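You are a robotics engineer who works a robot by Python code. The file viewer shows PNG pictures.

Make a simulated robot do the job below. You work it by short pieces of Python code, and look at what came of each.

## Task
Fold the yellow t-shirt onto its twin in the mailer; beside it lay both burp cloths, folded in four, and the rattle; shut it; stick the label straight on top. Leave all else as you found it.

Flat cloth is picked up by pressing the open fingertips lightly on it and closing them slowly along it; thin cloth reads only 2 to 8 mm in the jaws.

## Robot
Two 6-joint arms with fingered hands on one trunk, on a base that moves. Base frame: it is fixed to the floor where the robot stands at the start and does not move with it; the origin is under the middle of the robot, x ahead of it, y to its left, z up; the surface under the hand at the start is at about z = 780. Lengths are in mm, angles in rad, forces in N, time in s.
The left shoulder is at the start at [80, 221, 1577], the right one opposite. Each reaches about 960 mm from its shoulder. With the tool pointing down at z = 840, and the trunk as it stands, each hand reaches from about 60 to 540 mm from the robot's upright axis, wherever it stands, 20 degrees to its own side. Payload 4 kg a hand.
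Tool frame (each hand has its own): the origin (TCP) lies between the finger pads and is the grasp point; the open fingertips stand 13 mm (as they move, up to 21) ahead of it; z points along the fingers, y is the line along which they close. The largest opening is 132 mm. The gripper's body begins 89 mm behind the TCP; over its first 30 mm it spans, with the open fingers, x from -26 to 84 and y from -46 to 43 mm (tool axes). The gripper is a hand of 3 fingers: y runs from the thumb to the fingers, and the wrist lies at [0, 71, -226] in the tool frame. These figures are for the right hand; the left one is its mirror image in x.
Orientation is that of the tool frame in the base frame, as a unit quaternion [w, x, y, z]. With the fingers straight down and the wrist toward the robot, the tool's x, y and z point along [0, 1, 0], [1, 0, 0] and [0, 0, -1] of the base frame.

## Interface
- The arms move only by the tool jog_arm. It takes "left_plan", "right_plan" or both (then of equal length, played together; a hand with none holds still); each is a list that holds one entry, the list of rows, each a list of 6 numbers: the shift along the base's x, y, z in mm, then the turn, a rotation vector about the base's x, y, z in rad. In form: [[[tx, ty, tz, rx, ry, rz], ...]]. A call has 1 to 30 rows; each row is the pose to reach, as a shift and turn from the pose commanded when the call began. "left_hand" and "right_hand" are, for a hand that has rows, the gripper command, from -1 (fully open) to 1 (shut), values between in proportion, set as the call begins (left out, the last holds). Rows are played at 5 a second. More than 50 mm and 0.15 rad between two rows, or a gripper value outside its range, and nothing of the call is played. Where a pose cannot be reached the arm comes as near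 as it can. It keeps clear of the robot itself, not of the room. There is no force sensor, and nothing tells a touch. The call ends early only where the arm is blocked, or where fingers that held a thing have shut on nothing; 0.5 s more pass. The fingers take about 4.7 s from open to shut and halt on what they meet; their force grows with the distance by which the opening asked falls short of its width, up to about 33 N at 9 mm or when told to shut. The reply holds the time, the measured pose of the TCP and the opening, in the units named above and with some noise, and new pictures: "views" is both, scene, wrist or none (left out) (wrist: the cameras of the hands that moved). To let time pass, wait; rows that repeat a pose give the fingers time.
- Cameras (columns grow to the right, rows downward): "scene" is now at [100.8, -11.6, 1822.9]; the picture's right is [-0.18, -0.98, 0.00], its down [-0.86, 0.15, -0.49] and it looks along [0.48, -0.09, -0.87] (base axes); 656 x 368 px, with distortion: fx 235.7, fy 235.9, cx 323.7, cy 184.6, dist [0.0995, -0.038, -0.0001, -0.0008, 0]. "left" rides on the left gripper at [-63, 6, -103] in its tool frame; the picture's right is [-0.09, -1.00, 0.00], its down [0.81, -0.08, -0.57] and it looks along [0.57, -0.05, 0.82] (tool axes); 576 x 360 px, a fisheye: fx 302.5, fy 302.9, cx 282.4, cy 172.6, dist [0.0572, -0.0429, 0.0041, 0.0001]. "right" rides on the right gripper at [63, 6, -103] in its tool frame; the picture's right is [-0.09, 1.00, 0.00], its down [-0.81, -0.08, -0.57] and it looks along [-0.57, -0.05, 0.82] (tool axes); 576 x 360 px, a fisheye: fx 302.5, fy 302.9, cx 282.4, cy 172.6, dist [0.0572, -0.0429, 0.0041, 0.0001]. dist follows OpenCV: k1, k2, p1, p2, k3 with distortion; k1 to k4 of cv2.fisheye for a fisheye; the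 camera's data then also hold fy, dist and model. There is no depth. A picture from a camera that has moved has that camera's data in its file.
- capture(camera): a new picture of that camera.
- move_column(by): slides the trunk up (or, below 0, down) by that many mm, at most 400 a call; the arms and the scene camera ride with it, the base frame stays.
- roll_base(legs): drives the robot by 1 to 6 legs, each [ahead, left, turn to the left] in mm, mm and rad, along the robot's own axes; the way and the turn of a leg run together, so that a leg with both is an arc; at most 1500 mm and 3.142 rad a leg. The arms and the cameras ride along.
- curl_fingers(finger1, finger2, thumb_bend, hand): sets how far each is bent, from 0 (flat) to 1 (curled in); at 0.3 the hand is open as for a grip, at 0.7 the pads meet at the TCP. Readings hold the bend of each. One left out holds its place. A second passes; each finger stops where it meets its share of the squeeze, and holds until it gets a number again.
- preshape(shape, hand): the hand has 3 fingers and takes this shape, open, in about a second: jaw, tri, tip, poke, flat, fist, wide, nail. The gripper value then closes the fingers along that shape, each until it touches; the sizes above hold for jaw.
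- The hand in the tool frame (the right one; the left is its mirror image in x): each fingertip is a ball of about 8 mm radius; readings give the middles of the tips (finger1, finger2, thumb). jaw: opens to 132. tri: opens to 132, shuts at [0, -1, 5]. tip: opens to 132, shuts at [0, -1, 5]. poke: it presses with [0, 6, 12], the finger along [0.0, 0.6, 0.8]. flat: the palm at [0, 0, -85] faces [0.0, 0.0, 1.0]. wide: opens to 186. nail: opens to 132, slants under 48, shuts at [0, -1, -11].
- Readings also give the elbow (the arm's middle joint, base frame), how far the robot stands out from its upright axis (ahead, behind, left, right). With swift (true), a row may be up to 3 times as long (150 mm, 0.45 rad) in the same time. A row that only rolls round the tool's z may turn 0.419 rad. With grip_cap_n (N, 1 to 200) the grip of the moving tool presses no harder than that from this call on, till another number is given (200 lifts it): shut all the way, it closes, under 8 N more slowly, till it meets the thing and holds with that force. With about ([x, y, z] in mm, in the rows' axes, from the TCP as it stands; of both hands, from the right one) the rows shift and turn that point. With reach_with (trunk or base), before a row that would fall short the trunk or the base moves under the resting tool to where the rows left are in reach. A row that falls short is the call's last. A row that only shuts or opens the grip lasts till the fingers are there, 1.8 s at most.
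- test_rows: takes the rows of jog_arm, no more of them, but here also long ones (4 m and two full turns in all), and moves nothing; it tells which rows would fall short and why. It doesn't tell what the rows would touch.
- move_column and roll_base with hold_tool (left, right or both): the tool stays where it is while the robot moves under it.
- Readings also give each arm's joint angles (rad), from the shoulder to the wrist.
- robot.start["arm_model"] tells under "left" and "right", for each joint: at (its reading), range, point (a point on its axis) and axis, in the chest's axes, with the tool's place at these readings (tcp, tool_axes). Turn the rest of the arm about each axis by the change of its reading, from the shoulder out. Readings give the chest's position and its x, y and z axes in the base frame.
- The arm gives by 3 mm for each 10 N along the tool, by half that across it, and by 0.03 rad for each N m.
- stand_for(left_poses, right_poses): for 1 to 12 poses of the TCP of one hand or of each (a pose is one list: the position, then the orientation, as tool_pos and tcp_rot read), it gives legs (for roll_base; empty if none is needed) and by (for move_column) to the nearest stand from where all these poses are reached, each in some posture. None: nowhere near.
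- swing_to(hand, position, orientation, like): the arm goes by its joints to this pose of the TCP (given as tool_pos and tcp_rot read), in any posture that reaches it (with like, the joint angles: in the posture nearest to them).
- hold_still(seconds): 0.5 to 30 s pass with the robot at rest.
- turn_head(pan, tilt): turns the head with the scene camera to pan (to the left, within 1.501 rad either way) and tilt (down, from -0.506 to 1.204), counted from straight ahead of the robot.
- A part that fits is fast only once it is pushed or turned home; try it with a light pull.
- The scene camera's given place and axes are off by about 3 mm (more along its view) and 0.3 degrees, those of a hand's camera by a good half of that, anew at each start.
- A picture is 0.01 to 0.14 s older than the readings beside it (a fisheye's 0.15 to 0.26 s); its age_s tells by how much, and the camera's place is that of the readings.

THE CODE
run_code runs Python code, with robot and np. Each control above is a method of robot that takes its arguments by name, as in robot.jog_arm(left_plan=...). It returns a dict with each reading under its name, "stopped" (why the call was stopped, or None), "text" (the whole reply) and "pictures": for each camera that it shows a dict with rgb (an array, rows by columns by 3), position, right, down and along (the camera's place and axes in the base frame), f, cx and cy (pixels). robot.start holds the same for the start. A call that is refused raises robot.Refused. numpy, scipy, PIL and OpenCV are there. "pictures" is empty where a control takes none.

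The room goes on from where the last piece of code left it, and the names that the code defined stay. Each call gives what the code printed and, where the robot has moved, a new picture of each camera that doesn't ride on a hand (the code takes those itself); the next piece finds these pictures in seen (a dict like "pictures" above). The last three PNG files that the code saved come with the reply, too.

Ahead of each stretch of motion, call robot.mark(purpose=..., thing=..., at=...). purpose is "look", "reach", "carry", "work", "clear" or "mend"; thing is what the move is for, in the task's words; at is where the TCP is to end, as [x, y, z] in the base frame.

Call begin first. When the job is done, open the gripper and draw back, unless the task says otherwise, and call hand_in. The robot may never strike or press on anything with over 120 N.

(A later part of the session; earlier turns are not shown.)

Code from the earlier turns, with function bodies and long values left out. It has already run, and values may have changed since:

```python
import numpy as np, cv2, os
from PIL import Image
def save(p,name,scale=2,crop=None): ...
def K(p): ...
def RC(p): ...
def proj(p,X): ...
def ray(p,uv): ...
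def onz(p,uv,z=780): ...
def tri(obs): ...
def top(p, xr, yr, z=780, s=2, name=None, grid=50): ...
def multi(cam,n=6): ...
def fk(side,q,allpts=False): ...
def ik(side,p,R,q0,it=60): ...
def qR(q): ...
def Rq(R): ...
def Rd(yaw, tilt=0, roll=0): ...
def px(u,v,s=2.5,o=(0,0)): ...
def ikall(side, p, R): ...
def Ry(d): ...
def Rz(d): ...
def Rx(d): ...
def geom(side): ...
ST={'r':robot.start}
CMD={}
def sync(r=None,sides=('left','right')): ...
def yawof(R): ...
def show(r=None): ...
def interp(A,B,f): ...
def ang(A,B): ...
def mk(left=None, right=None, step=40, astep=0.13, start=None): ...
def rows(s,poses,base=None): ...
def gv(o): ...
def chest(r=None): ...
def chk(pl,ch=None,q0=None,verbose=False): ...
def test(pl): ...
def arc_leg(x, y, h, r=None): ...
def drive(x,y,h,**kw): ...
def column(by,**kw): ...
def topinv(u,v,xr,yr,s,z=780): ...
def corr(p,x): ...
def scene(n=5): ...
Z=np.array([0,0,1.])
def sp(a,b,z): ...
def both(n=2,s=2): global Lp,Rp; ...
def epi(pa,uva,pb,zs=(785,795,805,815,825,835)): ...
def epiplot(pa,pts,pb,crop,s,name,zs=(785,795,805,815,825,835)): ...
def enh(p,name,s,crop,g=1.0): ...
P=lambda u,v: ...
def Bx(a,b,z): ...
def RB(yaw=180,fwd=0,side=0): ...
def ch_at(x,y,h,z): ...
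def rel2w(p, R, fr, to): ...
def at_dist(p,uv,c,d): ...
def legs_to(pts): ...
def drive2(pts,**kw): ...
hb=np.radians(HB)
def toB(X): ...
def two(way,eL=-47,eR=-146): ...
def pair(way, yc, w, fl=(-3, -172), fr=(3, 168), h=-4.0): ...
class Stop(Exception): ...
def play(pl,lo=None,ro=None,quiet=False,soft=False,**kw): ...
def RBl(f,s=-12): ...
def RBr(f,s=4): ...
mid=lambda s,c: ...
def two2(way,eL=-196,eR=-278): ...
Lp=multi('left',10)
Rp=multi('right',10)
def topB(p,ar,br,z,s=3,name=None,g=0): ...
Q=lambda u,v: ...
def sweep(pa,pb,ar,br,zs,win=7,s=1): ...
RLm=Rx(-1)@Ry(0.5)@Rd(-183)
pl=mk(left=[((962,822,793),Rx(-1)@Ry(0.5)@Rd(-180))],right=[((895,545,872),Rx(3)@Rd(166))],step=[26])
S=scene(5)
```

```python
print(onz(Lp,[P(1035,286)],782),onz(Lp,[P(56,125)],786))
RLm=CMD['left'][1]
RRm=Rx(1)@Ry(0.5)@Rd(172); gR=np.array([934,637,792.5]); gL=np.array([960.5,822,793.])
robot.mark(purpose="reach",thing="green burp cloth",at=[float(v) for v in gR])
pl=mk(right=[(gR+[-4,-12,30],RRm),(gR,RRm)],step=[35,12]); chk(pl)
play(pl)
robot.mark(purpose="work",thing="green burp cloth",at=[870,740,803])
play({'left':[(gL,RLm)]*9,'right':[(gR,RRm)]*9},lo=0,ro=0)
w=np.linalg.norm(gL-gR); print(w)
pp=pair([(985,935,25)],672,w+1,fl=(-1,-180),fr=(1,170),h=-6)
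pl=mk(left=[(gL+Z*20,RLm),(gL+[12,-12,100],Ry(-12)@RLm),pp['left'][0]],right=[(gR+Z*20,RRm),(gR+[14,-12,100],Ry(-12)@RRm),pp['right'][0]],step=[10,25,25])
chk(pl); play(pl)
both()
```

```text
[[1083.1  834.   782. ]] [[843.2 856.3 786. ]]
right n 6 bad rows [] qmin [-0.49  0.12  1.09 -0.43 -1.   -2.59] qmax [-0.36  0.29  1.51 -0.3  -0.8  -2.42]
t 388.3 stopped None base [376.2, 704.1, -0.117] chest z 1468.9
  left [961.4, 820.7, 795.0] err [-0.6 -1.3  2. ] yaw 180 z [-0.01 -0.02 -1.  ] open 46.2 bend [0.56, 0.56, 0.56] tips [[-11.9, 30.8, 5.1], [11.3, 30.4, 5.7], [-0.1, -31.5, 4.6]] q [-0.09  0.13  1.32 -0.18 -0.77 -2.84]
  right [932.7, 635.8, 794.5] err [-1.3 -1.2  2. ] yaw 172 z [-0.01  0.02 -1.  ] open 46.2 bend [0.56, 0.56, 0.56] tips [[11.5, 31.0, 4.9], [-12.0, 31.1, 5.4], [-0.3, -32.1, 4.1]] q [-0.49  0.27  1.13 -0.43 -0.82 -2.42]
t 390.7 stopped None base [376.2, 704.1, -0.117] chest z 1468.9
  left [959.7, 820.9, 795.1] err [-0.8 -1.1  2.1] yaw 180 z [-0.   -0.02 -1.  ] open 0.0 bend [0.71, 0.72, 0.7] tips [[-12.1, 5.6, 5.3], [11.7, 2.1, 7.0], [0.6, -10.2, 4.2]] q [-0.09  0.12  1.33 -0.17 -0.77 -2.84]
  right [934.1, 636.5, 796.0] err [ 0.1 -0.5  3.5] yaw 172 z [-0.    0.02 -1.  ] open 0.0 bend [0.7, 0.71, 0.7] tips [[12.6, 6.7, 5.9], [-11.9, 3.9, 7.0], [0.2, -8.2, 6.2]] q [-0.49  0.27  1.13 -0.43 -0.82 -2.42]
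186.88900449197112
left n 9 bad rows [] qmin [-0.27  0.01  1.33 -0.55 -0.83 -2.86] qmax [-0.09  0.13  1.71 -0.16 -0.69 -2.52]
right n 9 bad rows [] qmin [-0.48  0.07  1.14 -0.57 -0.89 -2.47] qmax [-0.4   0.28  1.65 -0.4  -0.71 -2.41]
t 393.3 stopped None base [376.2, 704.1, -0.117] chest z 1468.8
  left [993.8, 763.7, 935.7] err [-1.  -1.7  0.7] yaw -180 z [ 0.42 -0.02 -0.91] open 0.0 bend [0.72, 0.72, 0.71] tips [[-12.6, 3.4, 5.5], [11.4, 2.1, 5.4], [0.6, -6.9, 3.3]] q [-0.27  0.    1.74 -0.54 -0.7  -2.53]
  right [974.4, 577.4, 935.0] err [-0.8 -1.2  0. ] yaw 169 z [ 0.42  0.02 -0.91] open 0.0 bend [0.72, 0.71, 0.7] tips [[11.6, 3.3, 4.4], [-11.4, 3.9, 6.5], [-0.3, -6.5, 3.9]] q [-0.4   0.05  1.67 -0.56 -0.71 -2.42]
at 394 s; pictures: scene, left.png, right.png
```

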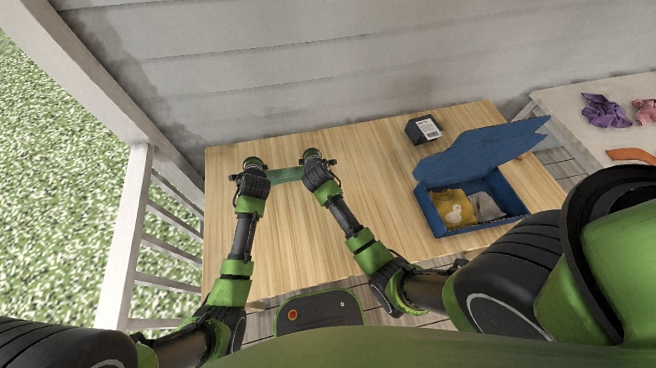

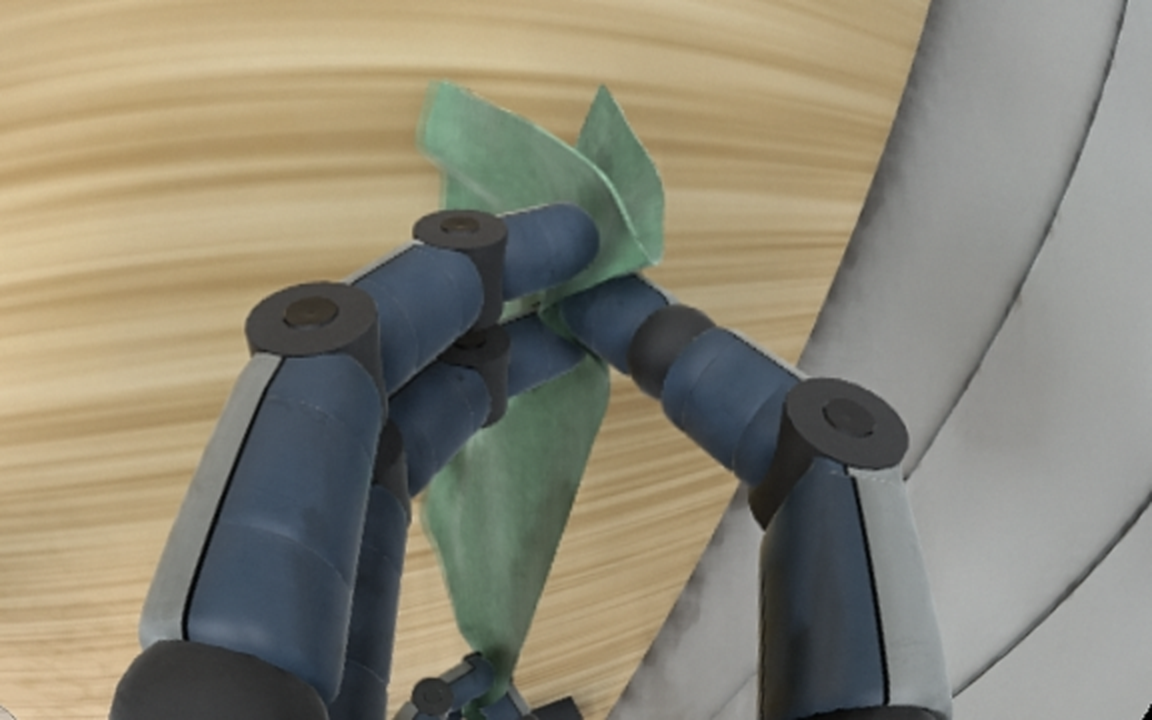

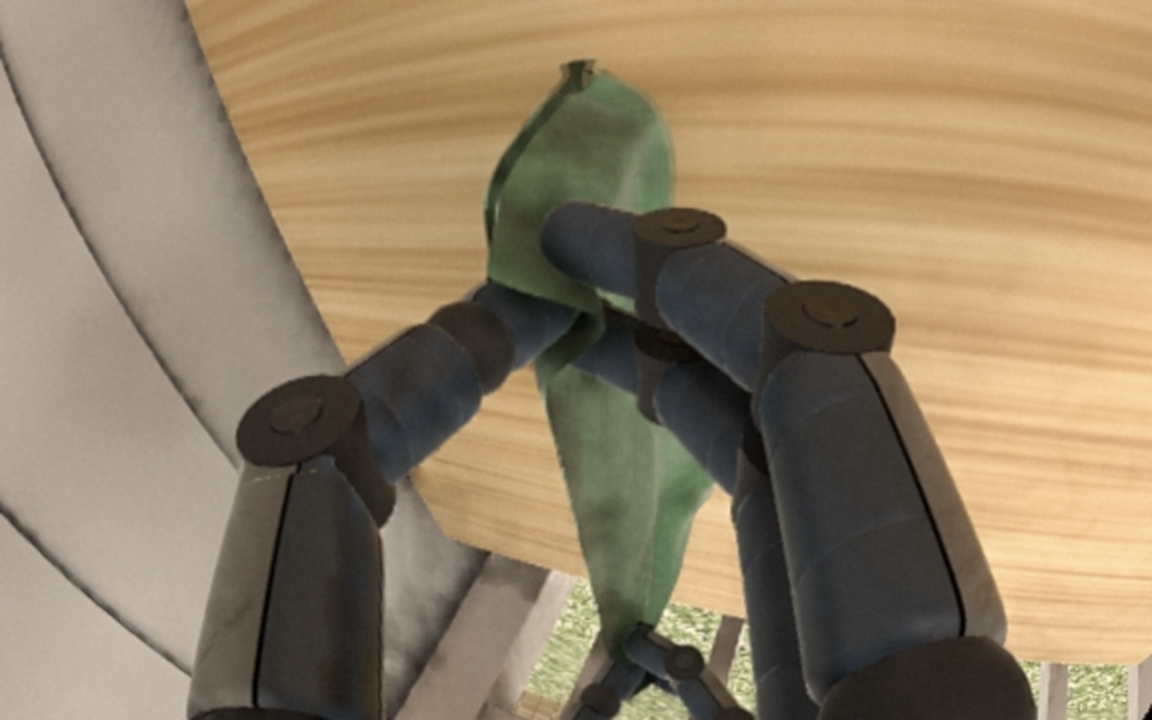

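```python
pl=mk(**pair([(990,908,32),(945,876,28),(897,838,20),(862,812,12),(848,803,8)],660,w+1,fl=(-1,-180),fr=(1,169),h=-6),step=[20,22,22,18,12])
chk(pl); play(pl)
both()
S=scene(4); top(S,(780,1130),(500,850),783,2.5,'b.png')
```

```text
left n 13 bad rows [] qmin [-0.36 -0.16  1.6  -0.88 -0.74 -2.42] qmax [-0.29 -0.    1.66 -0.5  -0.53 -2.16]
right n 13 bad rows [] qmin [-0.48 -0.11  1.56 -0.83 -0.77 -2.31] qmax [-0.39  0.04  1.61 -0.54 -0.51 -2.1 ]
t 397.5 stopped None base [376.2, 704.1, -0.117] chest z 1468.8
  left [857.2, 766.5, 803.8] err [-1.4 -1.8  0.8] yaw -180 z [ 0.14 -0.02 -0.99] open 0.0 bend [0.72, 0.72, 0.71] tips [[-12.6, 3.4, 5.5], [11.9, 1.3, 4.9], [0.6, -6.9, 3.3]] q [-0.36 -0.17  1.63 -0.51 -0.75 -2.41]
  right [837.9, 580.0, 803.5] err [-1.1 -1.4  0.5] yaw 169 z [ 0.14  0.02 -0.99] open 0.0 bend [0.72, 0.71, 0.7] tips [[11.6, 3.3, 4.4], [-11.4, 3.9, 6.5], [-0.3, -6.5, 3.9]] q [-0.48 -0.12  1.58 -0.53 -0.77 -2.32]
at 398 s; pictures: scene, left.png, right.png, b.png
```

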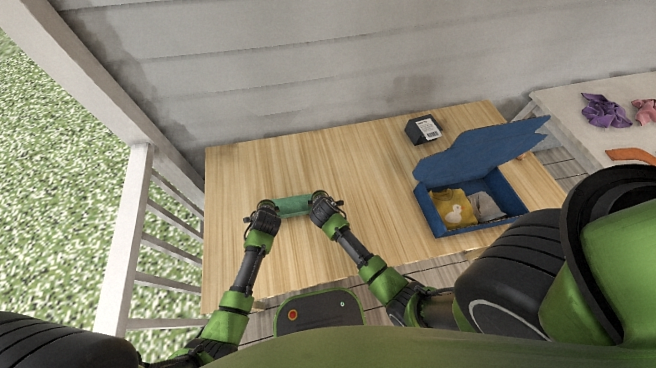

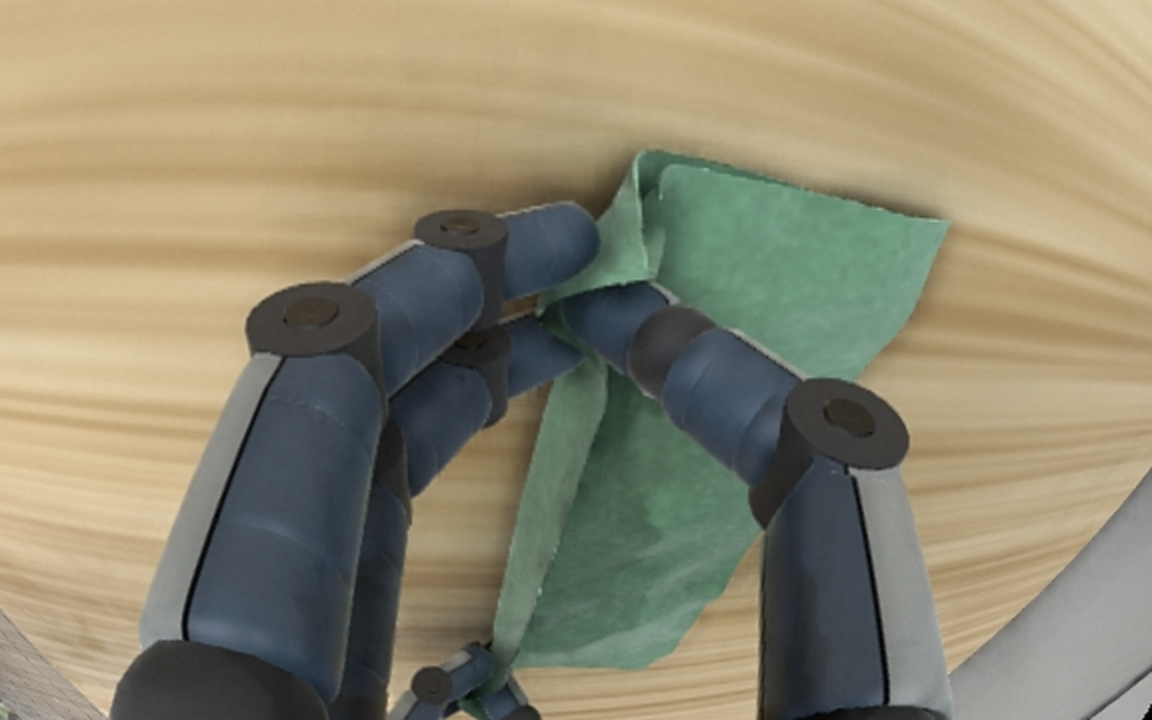

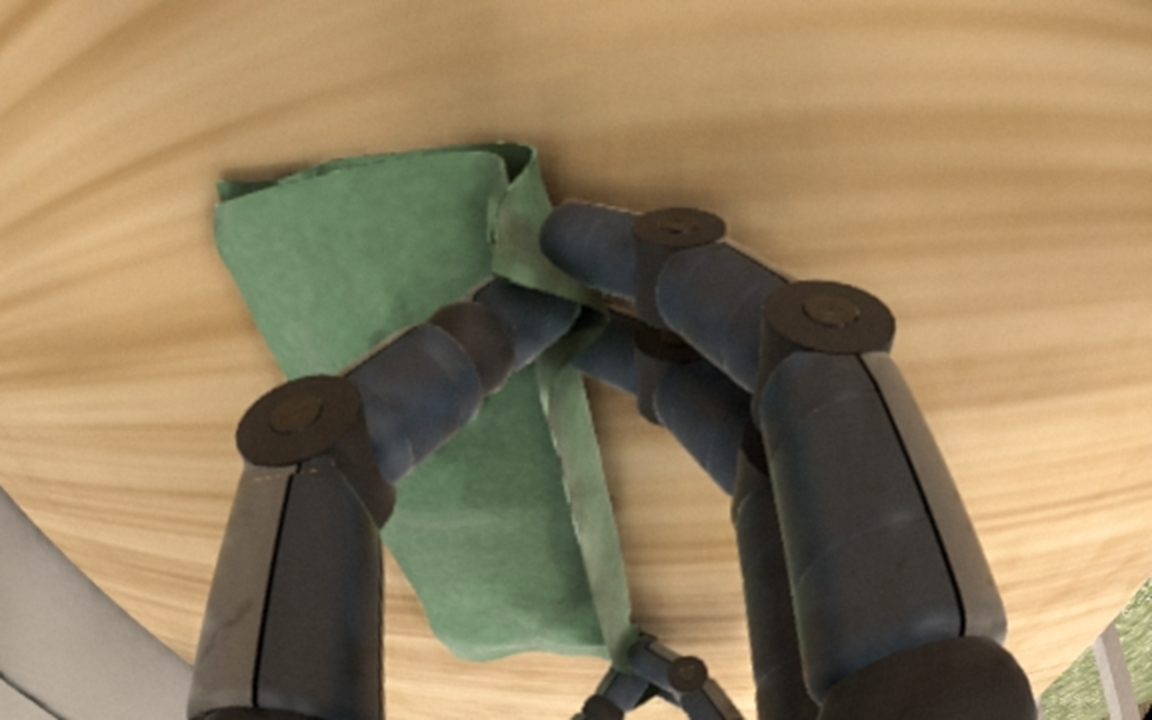

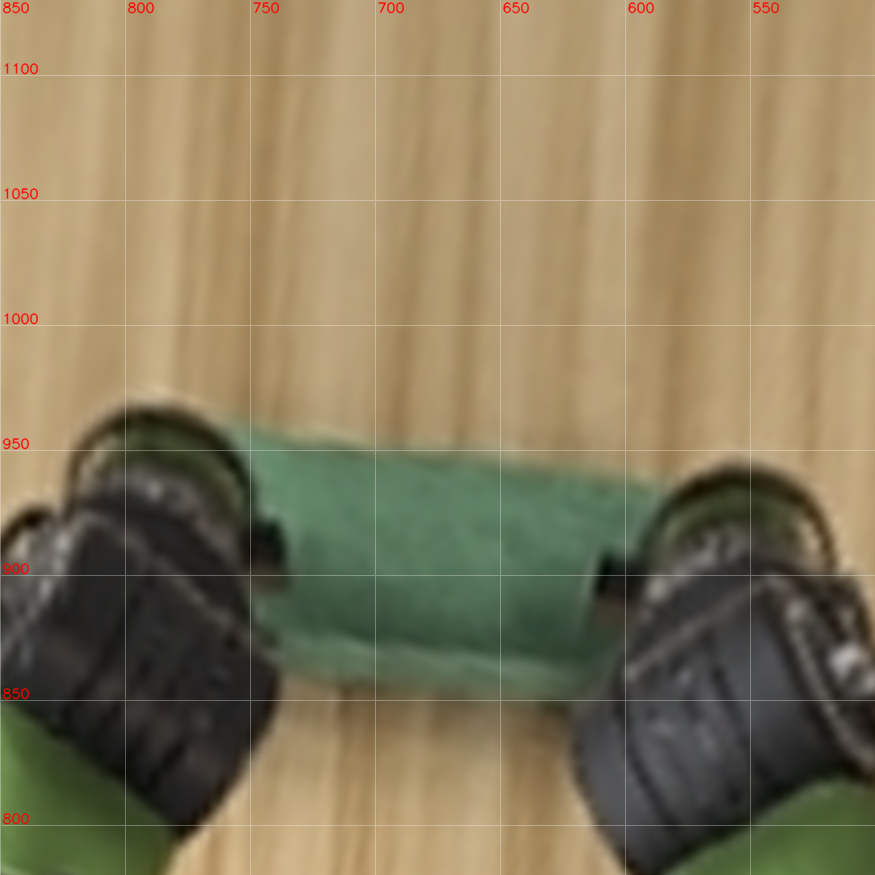

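```python
robot.mark(purpose="clear",thing="green burp cloth",at=[810,772,835])
pl=mk(**pair([(844,802,6),(804,800,4),(799,835,2)],675,w+1,fl=(-1,-180),fr=(1,169),h=-6),step=[1.4,6,18])
play(pl,lo=32,ro=32,soft=True)
robot.mark(purpose="reach",thing="green burp cloth",at=[885,670,794])
pl=mk(left=[((845,745,862),Rd(-150)),((885,680,862),Rd(-97))],right=[((815,505,870),Rx(4)@Rd(166)),((860,425,885),Rx(8)@Rd(157))],step=40,astep=0.14)
chk(pl); test(pl)
play(pl,lo=100,ro=46)
both()
S=scene(4); top(S,(780,1130),(500,850),783,2.5,'b.png')
```

```text
t 400.7 stopped None base [376.2, 704.1, -0.117] chest z 1468.8
  left [808.4, 772.0, 835.4] err [-0.7 -1.1  0.4] yaw -180 z [ 0.04 -0.02 -1.  ] open 33.7 bend [0.6, 0.6, 0.6] tips [[-12.8, 24.6, 5.0], [12.1, 24.1, 4.7], [0.2, -25.0, 4.5]] q [-0.39 -0.26  1.83 -0.41 -0.93 -2.49]
  right [788.4, 585.1, 835.3] err [-1.  -1.2  0.3] yaw 169 z [ 0.03  0.02 -1.  ] open 31.2 bend [0.6, 0.6, 0.61] tips [[12.4, 24.3, 5.2], [-11.9, 24.2, 6.9], [-0.2, -24.4, 4.0]] q [-0.52 -0.2   1.78 -0.45 -0.98 -2.4 ]
left n 11 bad rows [] qmin [-0.53 -0.2   1.23 -0.7  -1.89 -2.35] qmax [-0.41  0.34  1.8  -0.48 -1.04 -1.15]
right n 11 bad rows [] qmin [-0.44 -0.19  1.76 -0.38 -1.09 -2.83] qmax [ 0.03 -0.02  1.85 -0.06 -0.99 -2.49]
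every row is in reach
left fingertips at the last pose, as now bent (base frame): [[869.0, 656.0, 857.0], [893.0, 653.0, 857.0], [887.0, 704.0, 859.0]]
right fingertips at the last pose, as now bent (base frame): [[832.0, 423.0, 880.0], [842.0, 445.0, 882.0], [882.0, 414.0, 880.0]]
t 403.4 stopped None base [376.2, 704.1, -0.117] chest z 1468.8
  left [884.4, 678.6, 862.9] err [-0.6 -1.4  0.9] yaw -97 z [-0.  0. -1.] open 100.3 bend [0.4, 0.4, 0.4] tips [[-12.4, 58.5, 5.3], [11.8, 58.0, 5.5], [0.8, -58.6, 3.7]] q [-0.54  0.32  1.25 -0.63 -1.91 -1.15]
  right [859.6, 423.2, 885.0] err [-0.4 -1.8  0. ] yaw 157 z [-0.    0.14 -0.99] open 45.1 bend [0.56, 0.56, 0.56] tips [[11.6, 30.7, 5.8], [-11.3, 30.9, 6.2], [0.3, -32.2, 3.1]] q [ 0.03 -0.04  1.78 -0.06 -1.09 -2.83]
at 403 s; pictures: scene, left.png, right.png, b.png
```

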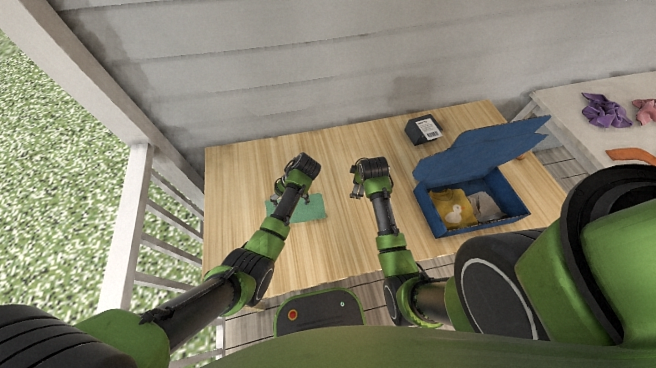

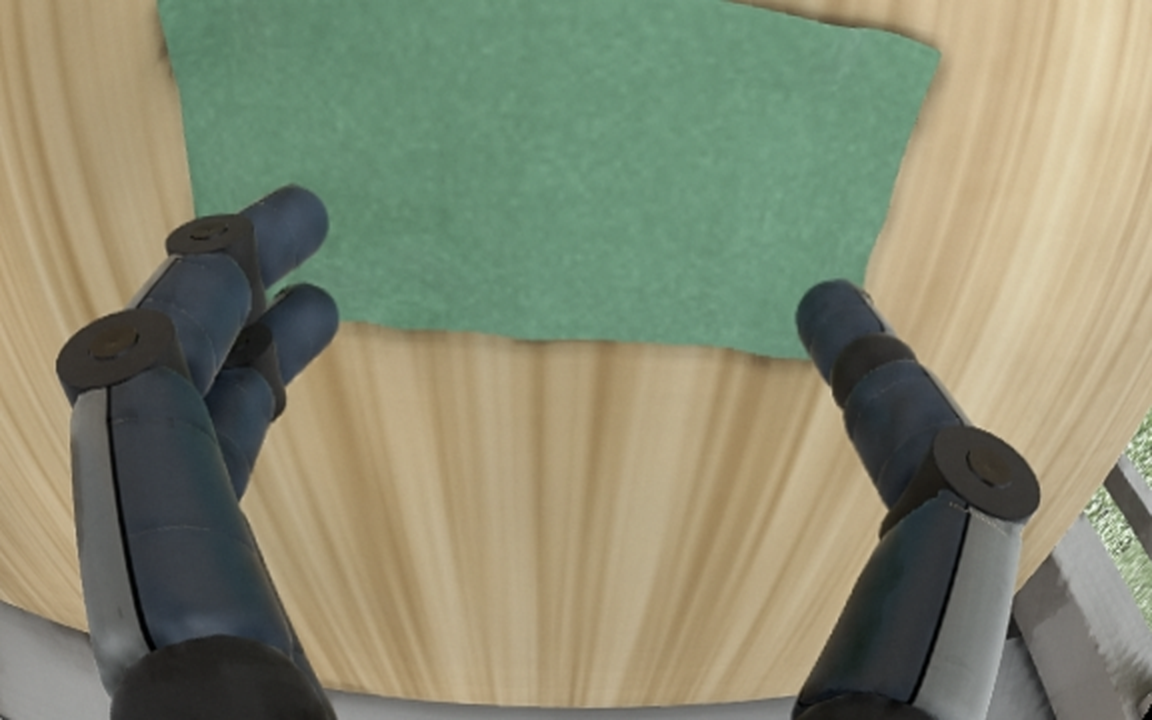

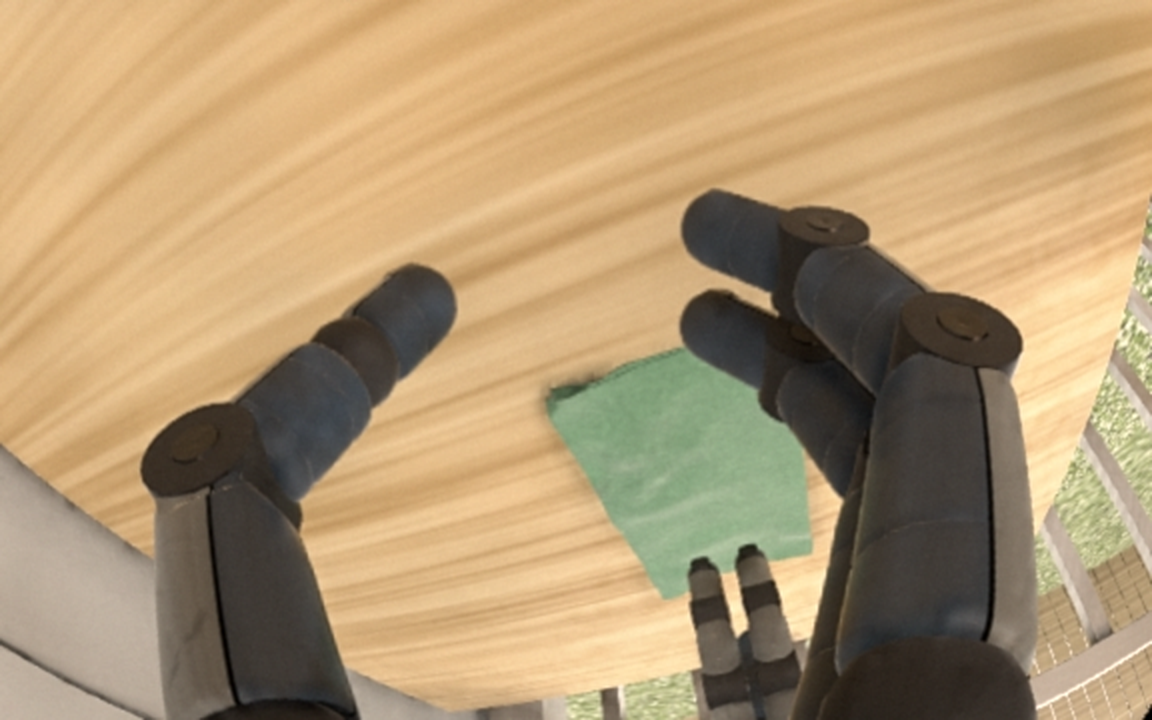

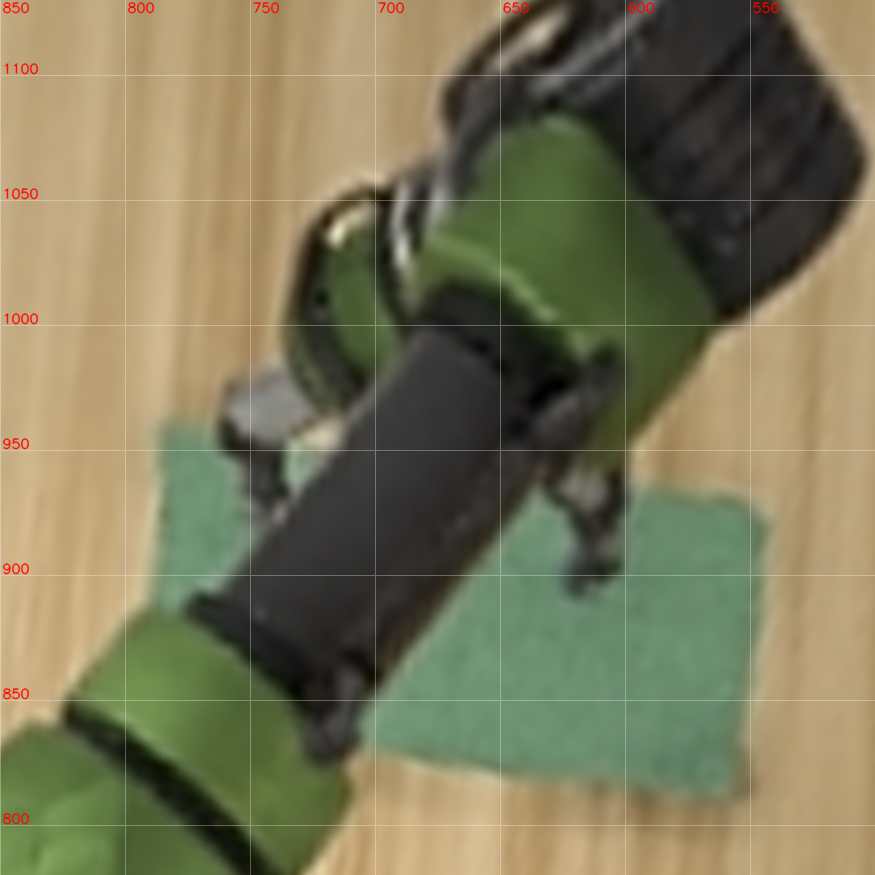

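```python
c0=np.array([885,672,792.])
tl=lambda y:Rd(y)@Rx(0.6)
print(tl(-97)@np.array([0,-58,4]), tl(-97)@np.array([0,58,5]))
pl=mk(left=[(c0+Z*25,tl(-97)),(c0,tl(-97))],step=[30,12]); chk(pl); play(pl)
robot.mark(purpose="work",thing="green burp cloth",at=[900,660,792])
pl=mk(left=[((900,660,792),tl(-190))],step=10,astep=0.11); chk(pl); play(pl)
both()
RL=Rx(-10)@Rd(-186); RR=Rx(10)@Rd(170)
robot.mark(purpose="reach",thing="green burp cloth",at=[905,700,850])
way=dict(left=[((900,664,825),Rd(-188)),((906,722,858),RL)],right=[((870,480,880),Rx(8)@Rd(162)),((892,595,858),RR)],step=35)
play(mk(**way),lo=46,soft=True)
if ST['r']['stopped']: play(mk(**way),lo=46)
both()
S=scene(4); top(S,(730,1080),(480,830),783,2.5,'b.png')
```

```text
[ 7.07313911 57.60609524 -3.3924172 ] [ -7.0616534  -57.51255168  -5.60708933]
left n 5 bad rows [] qmin [-0.55  0.35  0.91 -0.61 -1.84 -1.1 ] qmax [-0.54  0.41  1.14 -0.6  -1.7  -0.99]
t 405.1 stopped None base [376.2, 704.1, -0.117] chest z 1468.9
  left [884.3, 670.0, 794.5] err [-0.7 -2.   2.5] yaw -97 z [ 0.  0. -1.] open 100.1 bend [0.4, 0.4, 0.4] tips [[-12.4, 58.5, 5.3], [11.8, 58.0, 5.5], [0.8, -58.6, 3.7]] q [-0.55  0.39  0.94 -0.59 -1.72 -1.  ]
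  right [859.0, 423.4, 885.1] err [-1.  -1.6  0.1] yaw 157 z [ 0.    0.14 -0.99] open 45.1 bend [0.56, 0.56, 0.56] tips [[11.6, 30.7, 5.8], [-11.3, 30.9, 6.2], [0.3, -32.2, 3.1]] q [ 0.03 -0.04  1.78 -0.06 -1.08 -2.83]
left n 15 bad rows [] qmin [-0.57  0.14  0.93 -0.72 -1.65 -2.54] qmax [-0.48  0.39  1.28 -0.38 -0.8  -1.07]
t 409.0 stopped None base [376.2, 704.1, -0.117] chest z 1468.8
  left [899.2, 657.6, 794.5] err [-0.8 -2.4  2.5] yaw 170 z [ 0. -0. -1.] open 100.1 bend [0.4, 0.4, 0.4] tips [[-12.4, 58.5, 5.3], [11.8, 58.0, 5.5], [0.8, -58.6, 3.7]] q [-0.49  0.14  1.3  -0.38 -0.82 -2.53]
  right [859.2, 423.2, 885.0] err [-0.8 -1.8  0. ] yaw 157 z [ 0.    0.14 -0.99] open 45.1 bend [0.56, 0.56, 0.56] tips [[11.6, 30.7, 5.8], [-11.3, 30.9, 6.2], [0.3, -32.2, 3.1]] q [ 0.03 -0.04  1.78 -0.06 -1.09 -2.83]
t 410.9 stopped None base [376.2, 704.1, -0.117] chest z 1468.8
  left [905.5, 721.4, 858.7] err [-0.5 -0.6  0.7] yaw 174 z [ 0.   -0.18 -0.98] open 44.9 bend [0.56, 0.56, 0.56] tips [[-11.9, 31.4, 5.7], [12.0, 30.8, 5.9], [-0.2, -32.3, 4.2]] q [-0.27 -0.    1.64 -0.06 -0.91 -2.78]
  right [891.3, 594.5, 858.2] err [-0.7 -0.5  0.2] yaw 170 z [-0.01  0.17 -0.99] open 45.1 bend [0.56, 0.56, 0.56] tips [[11.6, 30.7, 5.8], [-11.3, 30.9, 6.2], [0.3, -32.2, 3.1]] q [-0.35  0.06  1.59 -0.15 -0.98 -2.63]
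at 411 s; pictures: scene, left.png, right.png, b.png
```

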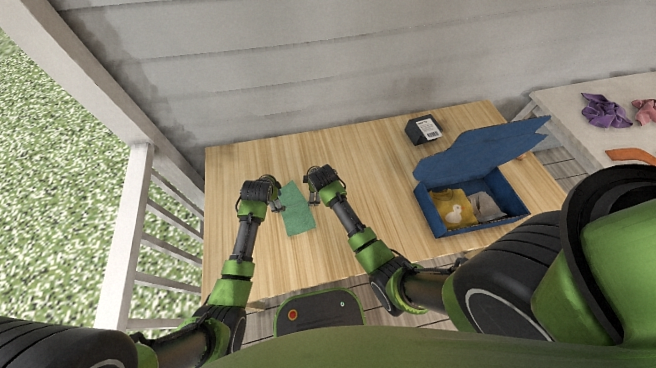

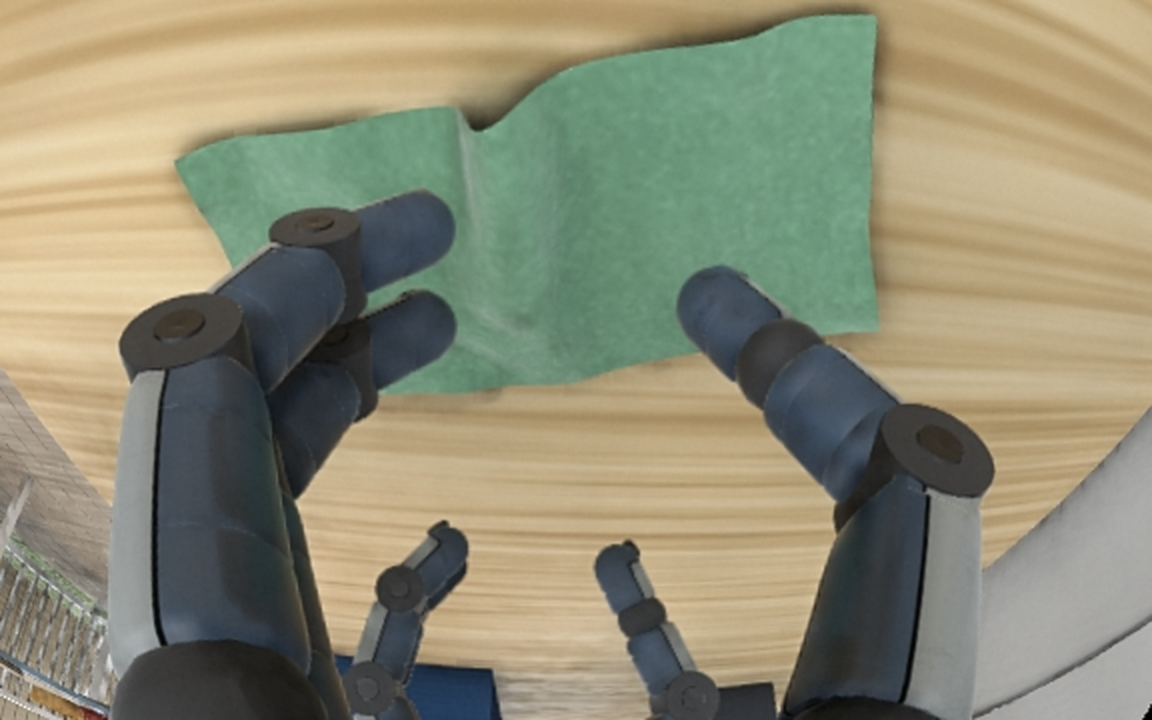

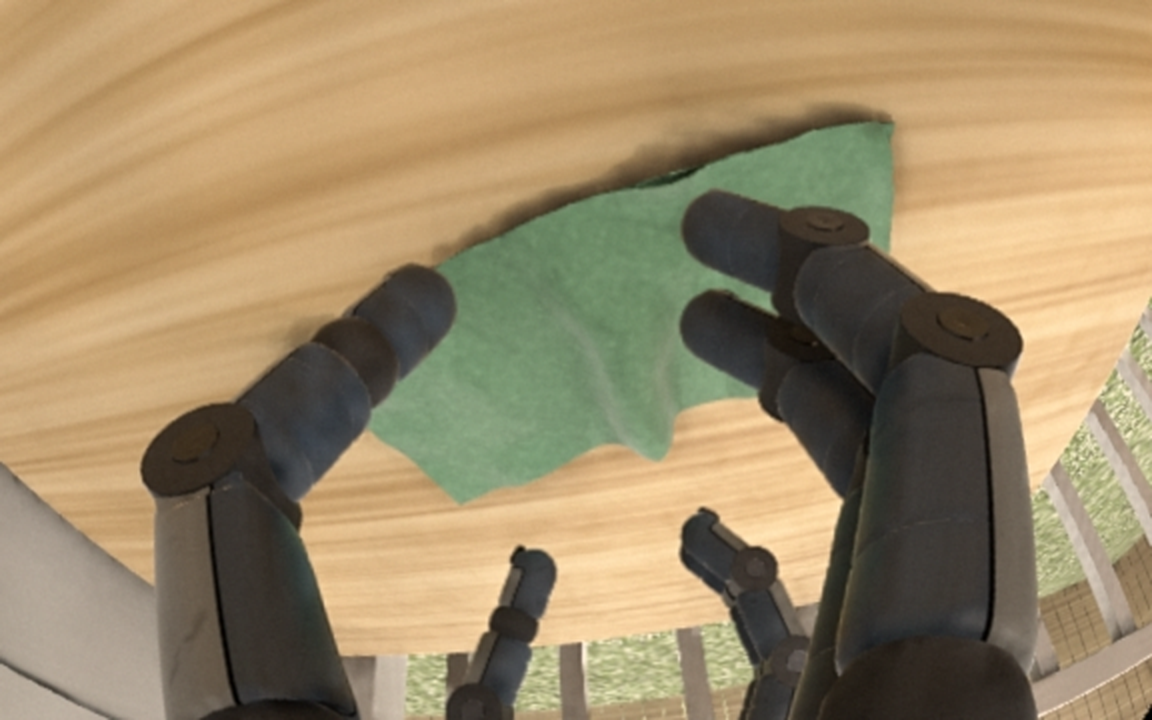

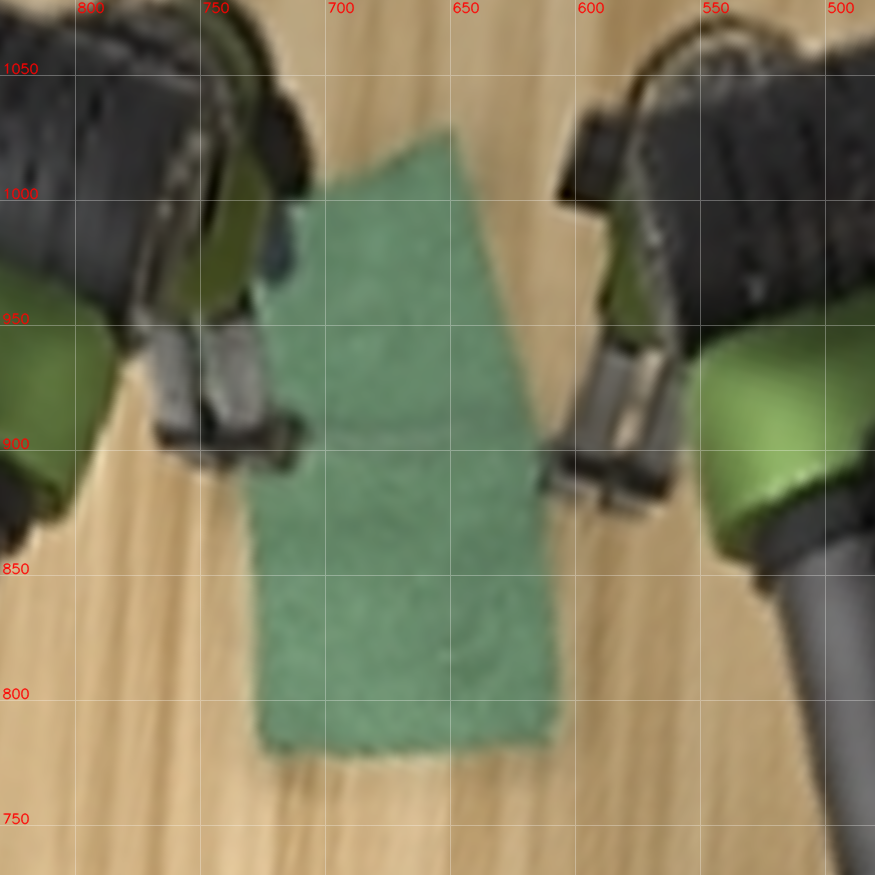

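```python
print('ridge',tri([(Lp,P(478,130)),(Rp,P(660,460))]))
print('FL',tri([(Lp,P(877,15)),(Rp,P(463,504))]),'NL',onz(Lp,[P(175,162)],786),'FR',onz(Lp,[P(880,331)],783),'NR',onz(Rp,[P(892,122)],784))
a=top(Lp,(750,1060),(570,790),785,2.5); b=top(Rp,(750,1060),(570,790),785,2.5)
Image.fromarray(np.hstack([a,b])).save('b.png')
```

```text
ridge (array([884.4, 735.4, 802.9]), array([0.6, 0.6]))
FL (array([990.5, 767. , 787. ]), array([1.3, 1.3])) NL [[778.2 727.2 786. ]] FR [[1033.1  642.4  783. ]] NR [[785.2 610.3 784. ]]
at 411 s; pictures: b.png
```

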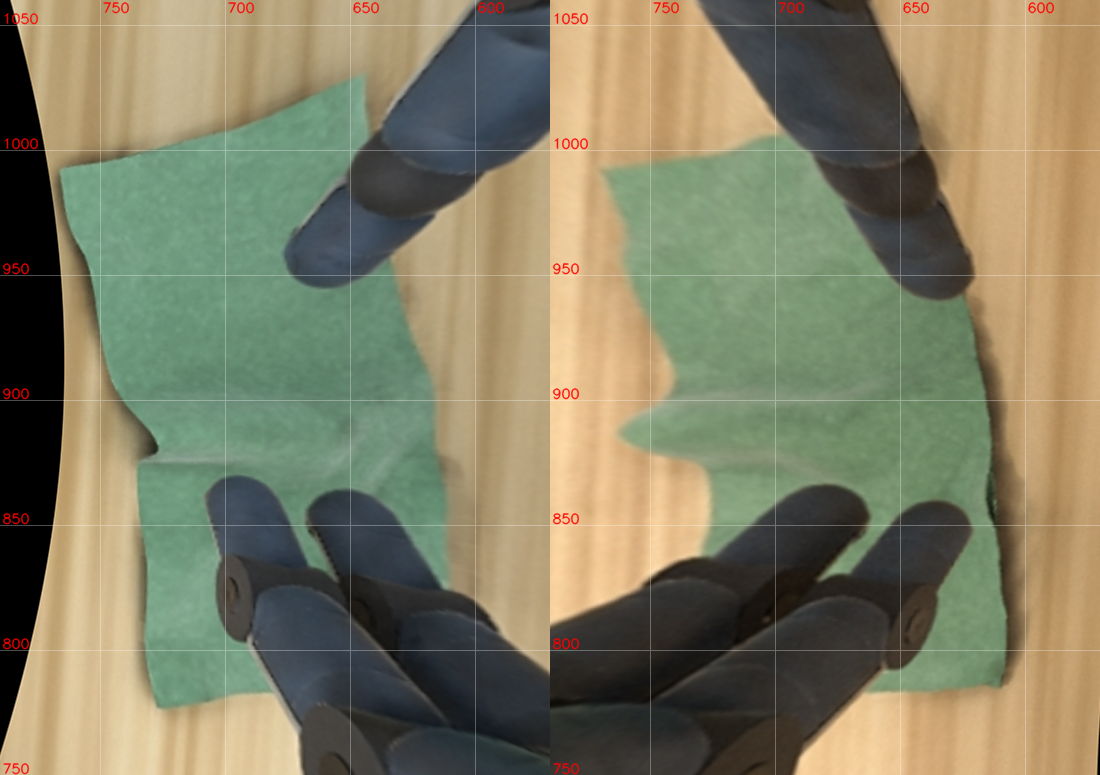

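```python
RL=Rz(11)@Rx(-8)@Ry(2)@Rd(178); RR=Rz(11)@Rx(8)@Ry(2)@Rd(176)
gL=np.array([887.5,718,793.]); gR=np.array([906.5,636,793.])
robot.mark(purpose="reach",thing="green burp cloth",at=[float(v) for v in gR])
pl=mk(left=[(gL+[0,3,24],RL),(gL,RL)],right=[(gR+[0,-4,24],RR),(gR,RR)],step=[22,10])
chk(pl); test(pl)
play(pl,lo=38,ro=46)
both()
robot.mark(purpose="work",thing="green burp cloth",at=[890,680,930])
play({'left':[(gL,RL)]*9,'right':[(gR,RR)]*9},lo=0,ro=0)
pl=mk(left=[(gL+Z*20,RL),(gL+[0,0,65],RL)],right=[(gR+Z*20,RR),(gR+[0,0,65],RR)],step=[10,22])
play(pl)
both()
```

```text
left n 6 bad rows [] qmin [-0.35  0.01  1.43 -0.37 -0.93 -2.63] qmax [-0.29  0.02  1.59 -0.17 -0.86 -2.31]
right n 6 bad rows [] qmin [-0.4   0.1   1.23 -0.1  -0.92 -2.95] qmax [-0.36  0.19  1.49  0.02 -0.75 -2.73]
every row is in reach
left fingertips at the last pose, as now bent (base frame): [[854.0, 723.0, 787.0], [858.0, 699.0, 790.0], [918.0, 721.0, 789.0]]
right fingertips at the last pose, as now bent (base frame): [[876.0, 619.0, 788.0], [873.0, 643.0, 790.0], [937.0, 639.0, 788.0]]
t 412.7 stopped None base [376.2, 704.1, -0.117] chest z 1469.1
  left [886.6, 717.3, 795.9] err [-0.9 -0.7  2.9] yaw -171 z [-0.   -0.14 -0.99] open 37.6 bend [0.59, 0.59, 0.59] tips [[-11.9, 27.2, 4.6], [11.9, 25.6, 4.7], [-0.1, -28.0, 3.7]] q [-0.36  0.01  1.46 -0.38 -0.87 -2.3 ]
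  right [906.6, 634.0, 796.0] err [ 0.1 -2.   3. ] yaw -173 z [-0.05  0.13 -0.99] open 45.1 bend [0.56, 0.56, 0.56] tips [[11.6, 30.7, 5.8], [-11.3, 30.9, 6.2], [0.2, -30.9, 3.8]] q [-0.4   0.18  1.26  0.01 -0.76 -2.94]
t 417.1 stopped None base [376.2, 704.1, -0.117] chest z 1468.9
  left [887.4, 715.7, 795.7] err [-0.1 -2.3  2.7] yaw -171 z [-0.   -0.14 -0.99] open 0.0 bend [0.71, 0.71, 0.7] tips [[-11.8, 6.0, 3.4], [12.6, 5.2, 6.2], [-1.3, -5.8, 4.7]] q [-0.36  0.01  1.45 -0.38 -0.87 -2.3 ]
  right [906.5, 635.8, 795.8] err [ 0.  -0.2  2.8] yaw -173 z [-0.06  0.13 -0.99] open 0.0 bend [0.71, 0.71, 0.69] tips [[11.9, 4.7, 4.5], [-11.9, 4.5, 5.4], [0.0, -10.1, 4.1]] q [-0.4   0.18  1.25  0.02 -0.77 -2.94]
t 418.7 stopped None base [376.2, 704.1, -0.117] chest z 1468.8
  left [886.6, 716.1, 858.3] err [-0.9 -1.9  0.3] yaw -171 z [-0.   -0.14 -0.99] open 0.0 bend [0.71, 0.71, 0.7] tips [[-11.9, 5.6, 3.6], [12.6, 5.2, 6.2], [-1.3, -5.8, 4.7]] q [-0.36 -0.01  1.66 -0.33 -1.04 -2.38]
  right [905.2, 635.9, 858.1] err [-1.3 -0.1  0.1] yaw -173 z [-0.06  0.13 -0.99] open 0.0 bend [0.72, 0.71, 0.69] tips [[11.9, 4.7, 4.5], [-11.9, 4.5, 5.4], [0.0, -10.1, 4.1]] q [-0.4   0.15  1.48  0.01 -0.96 -2.94]
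at 419 s; pictures: scene, left.png, right.png
```

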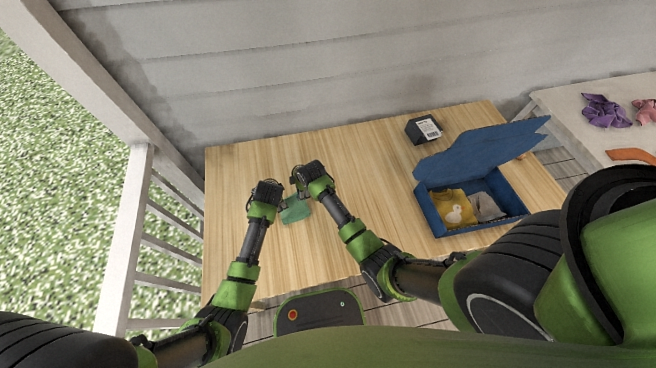

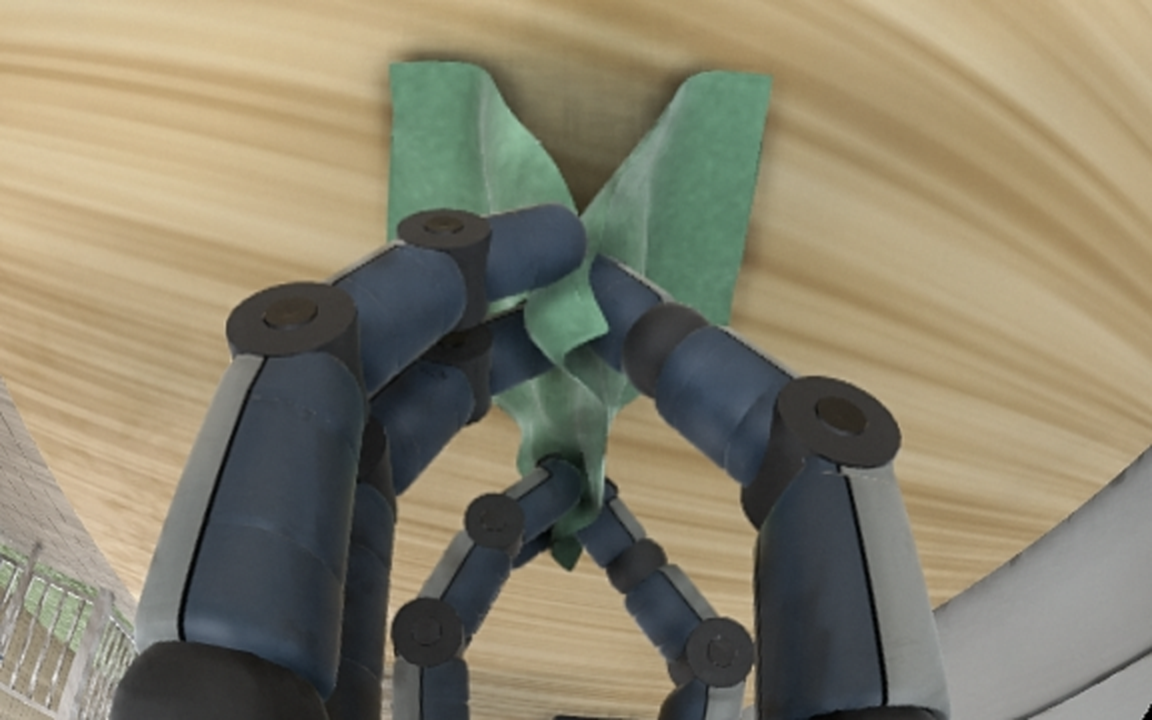

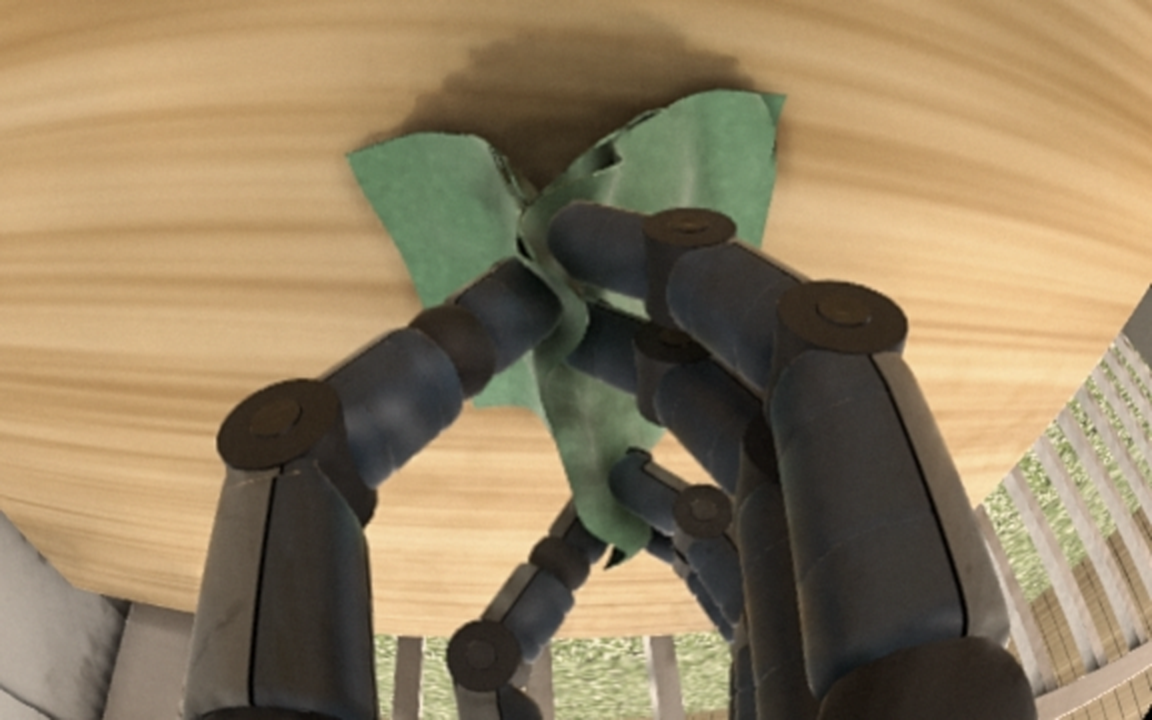

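```python
robot.mark(purpose="carry",thing="green burp cloth",at=[float(v) for v in Bx(52,-278,830)])
B1=(200,60,hb); B0=ST['r']['robot x, y, heading']
cl=rel2w(Bx(95,-196,1015),RBl(20),B1,B0); cr=rel2w(Bx(95,-279,1015),RBr(20),B1,B0)
mid=lambda s,c:(CMD[s][0]*0.75+c[0]*0.25+Z*45, interp(CMD[s],c,0.35)[1])
pl=mk(left=[mid('left',cl),cl],right=[mid('right',cr),cr],step=28)
chk(pl); test(pl)
play(pl)
drive2([(225,560,-0.09),(197,58,hb)])
both(3)
S=scene(4); enh(S,'a.png',7,(270,130,400,250),0.5)
print(toB(CMD['left'][0]),toB(CMD['right'][0]))
```

```text
left n 9 bad rows [] qmin [-0.71 -0.04  1.72 -0.58 -1.13 -2.41] qmax [-0.38 -0.01  2.01 -0.33 -1.07 -2.29]
right n 9 bad rows [] qmin [-0.4  -0.21  1.56 -0.36 -1.09 -2.9 ] qmax [-0.3   0.12  2.21 -0.03 -0.99 -2.62]
every row is in reach
left fingertips at the last pose, as now bent (base frame): [[857.0, 604.0, 1008.0], [855.0, 580.0, 1011.0], [866.0, 591.0, 1014.0]]
right fingertips at the last pose, as now bent (base frame): [[843.0, 500.0, 1008.0], [851.0, 523.0, 1010.0], [860.0, 507.0, 1015.0]]
t 421.2 stopped None base [376.2, 704.1, -0.117] chest z 1468.8
  left [858.8, 590.9, 1015.0] err [-1. -3.  0.] yaw 178 z [ 0.32 -0.24 -0.92] open 0.0 bend [0.71, 0.71, 0.7] tips [[-11.9, 5.6, 3.6], [12.6, 5.2, 6.2], [-1.3, -5.8, 4.7]] q [-0.72 -0.02  2.02 -0.58 -1.09 -2.29]
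  right [849.9, 511.2, 1015.5] err [-0.3 -0.2  0.5] yaw 163 z [ 0.35  0.03 -0.94] open 0.0 bend [0.72, 0.72, 0.69] tips [[11.9, 4.7, 4.5], [-12.2, 2.6, 5.9], [0.1, -9.0, 3.1]] q [-0.3  -0.22  2.22 -0.36 -1.02 -2.62]
[[-135.51 -158.95    0.03]
 [  13.91 -502.59    0.01]]
t 425.5 stopped None base [196.2, 51.8, -0.08] chest z 1468.8
  left [682.3, -46.9, 1015.0] err [0. 0. 0.] yaw 180 z [ 0.32 -0.22 -0.92] open 0.0 bend [0.71, 0.71, 0.7] tips [[-11.9, 5.6, 3.6], [12.6, 5.2, 6.2], [-1.3, -5.8, 4.7]] q [-0.72 -0.02  2.02 -0.58 -1.09 -2.29]
  right [676.1, -126.8, 1015.1] err [0. 0. 0.] yaw 165 z [ 0.35  0.04 -0.94] open 0.0 bend [0.72, 0.72, 0.69] tips [[11.9, 4.7, 4.5], [-12.2, 2.6, 5.9], [0.1, -9.0, 3.1]] q [-0.3  -0.22  2.22 -0.36 -1.02 -2.62]
[[  90.9 -212.6 1015. ]] [[  90.8 -292.7 1015.1]]
at 426 s; pictures: scene, left.png, right.png, a.png
```

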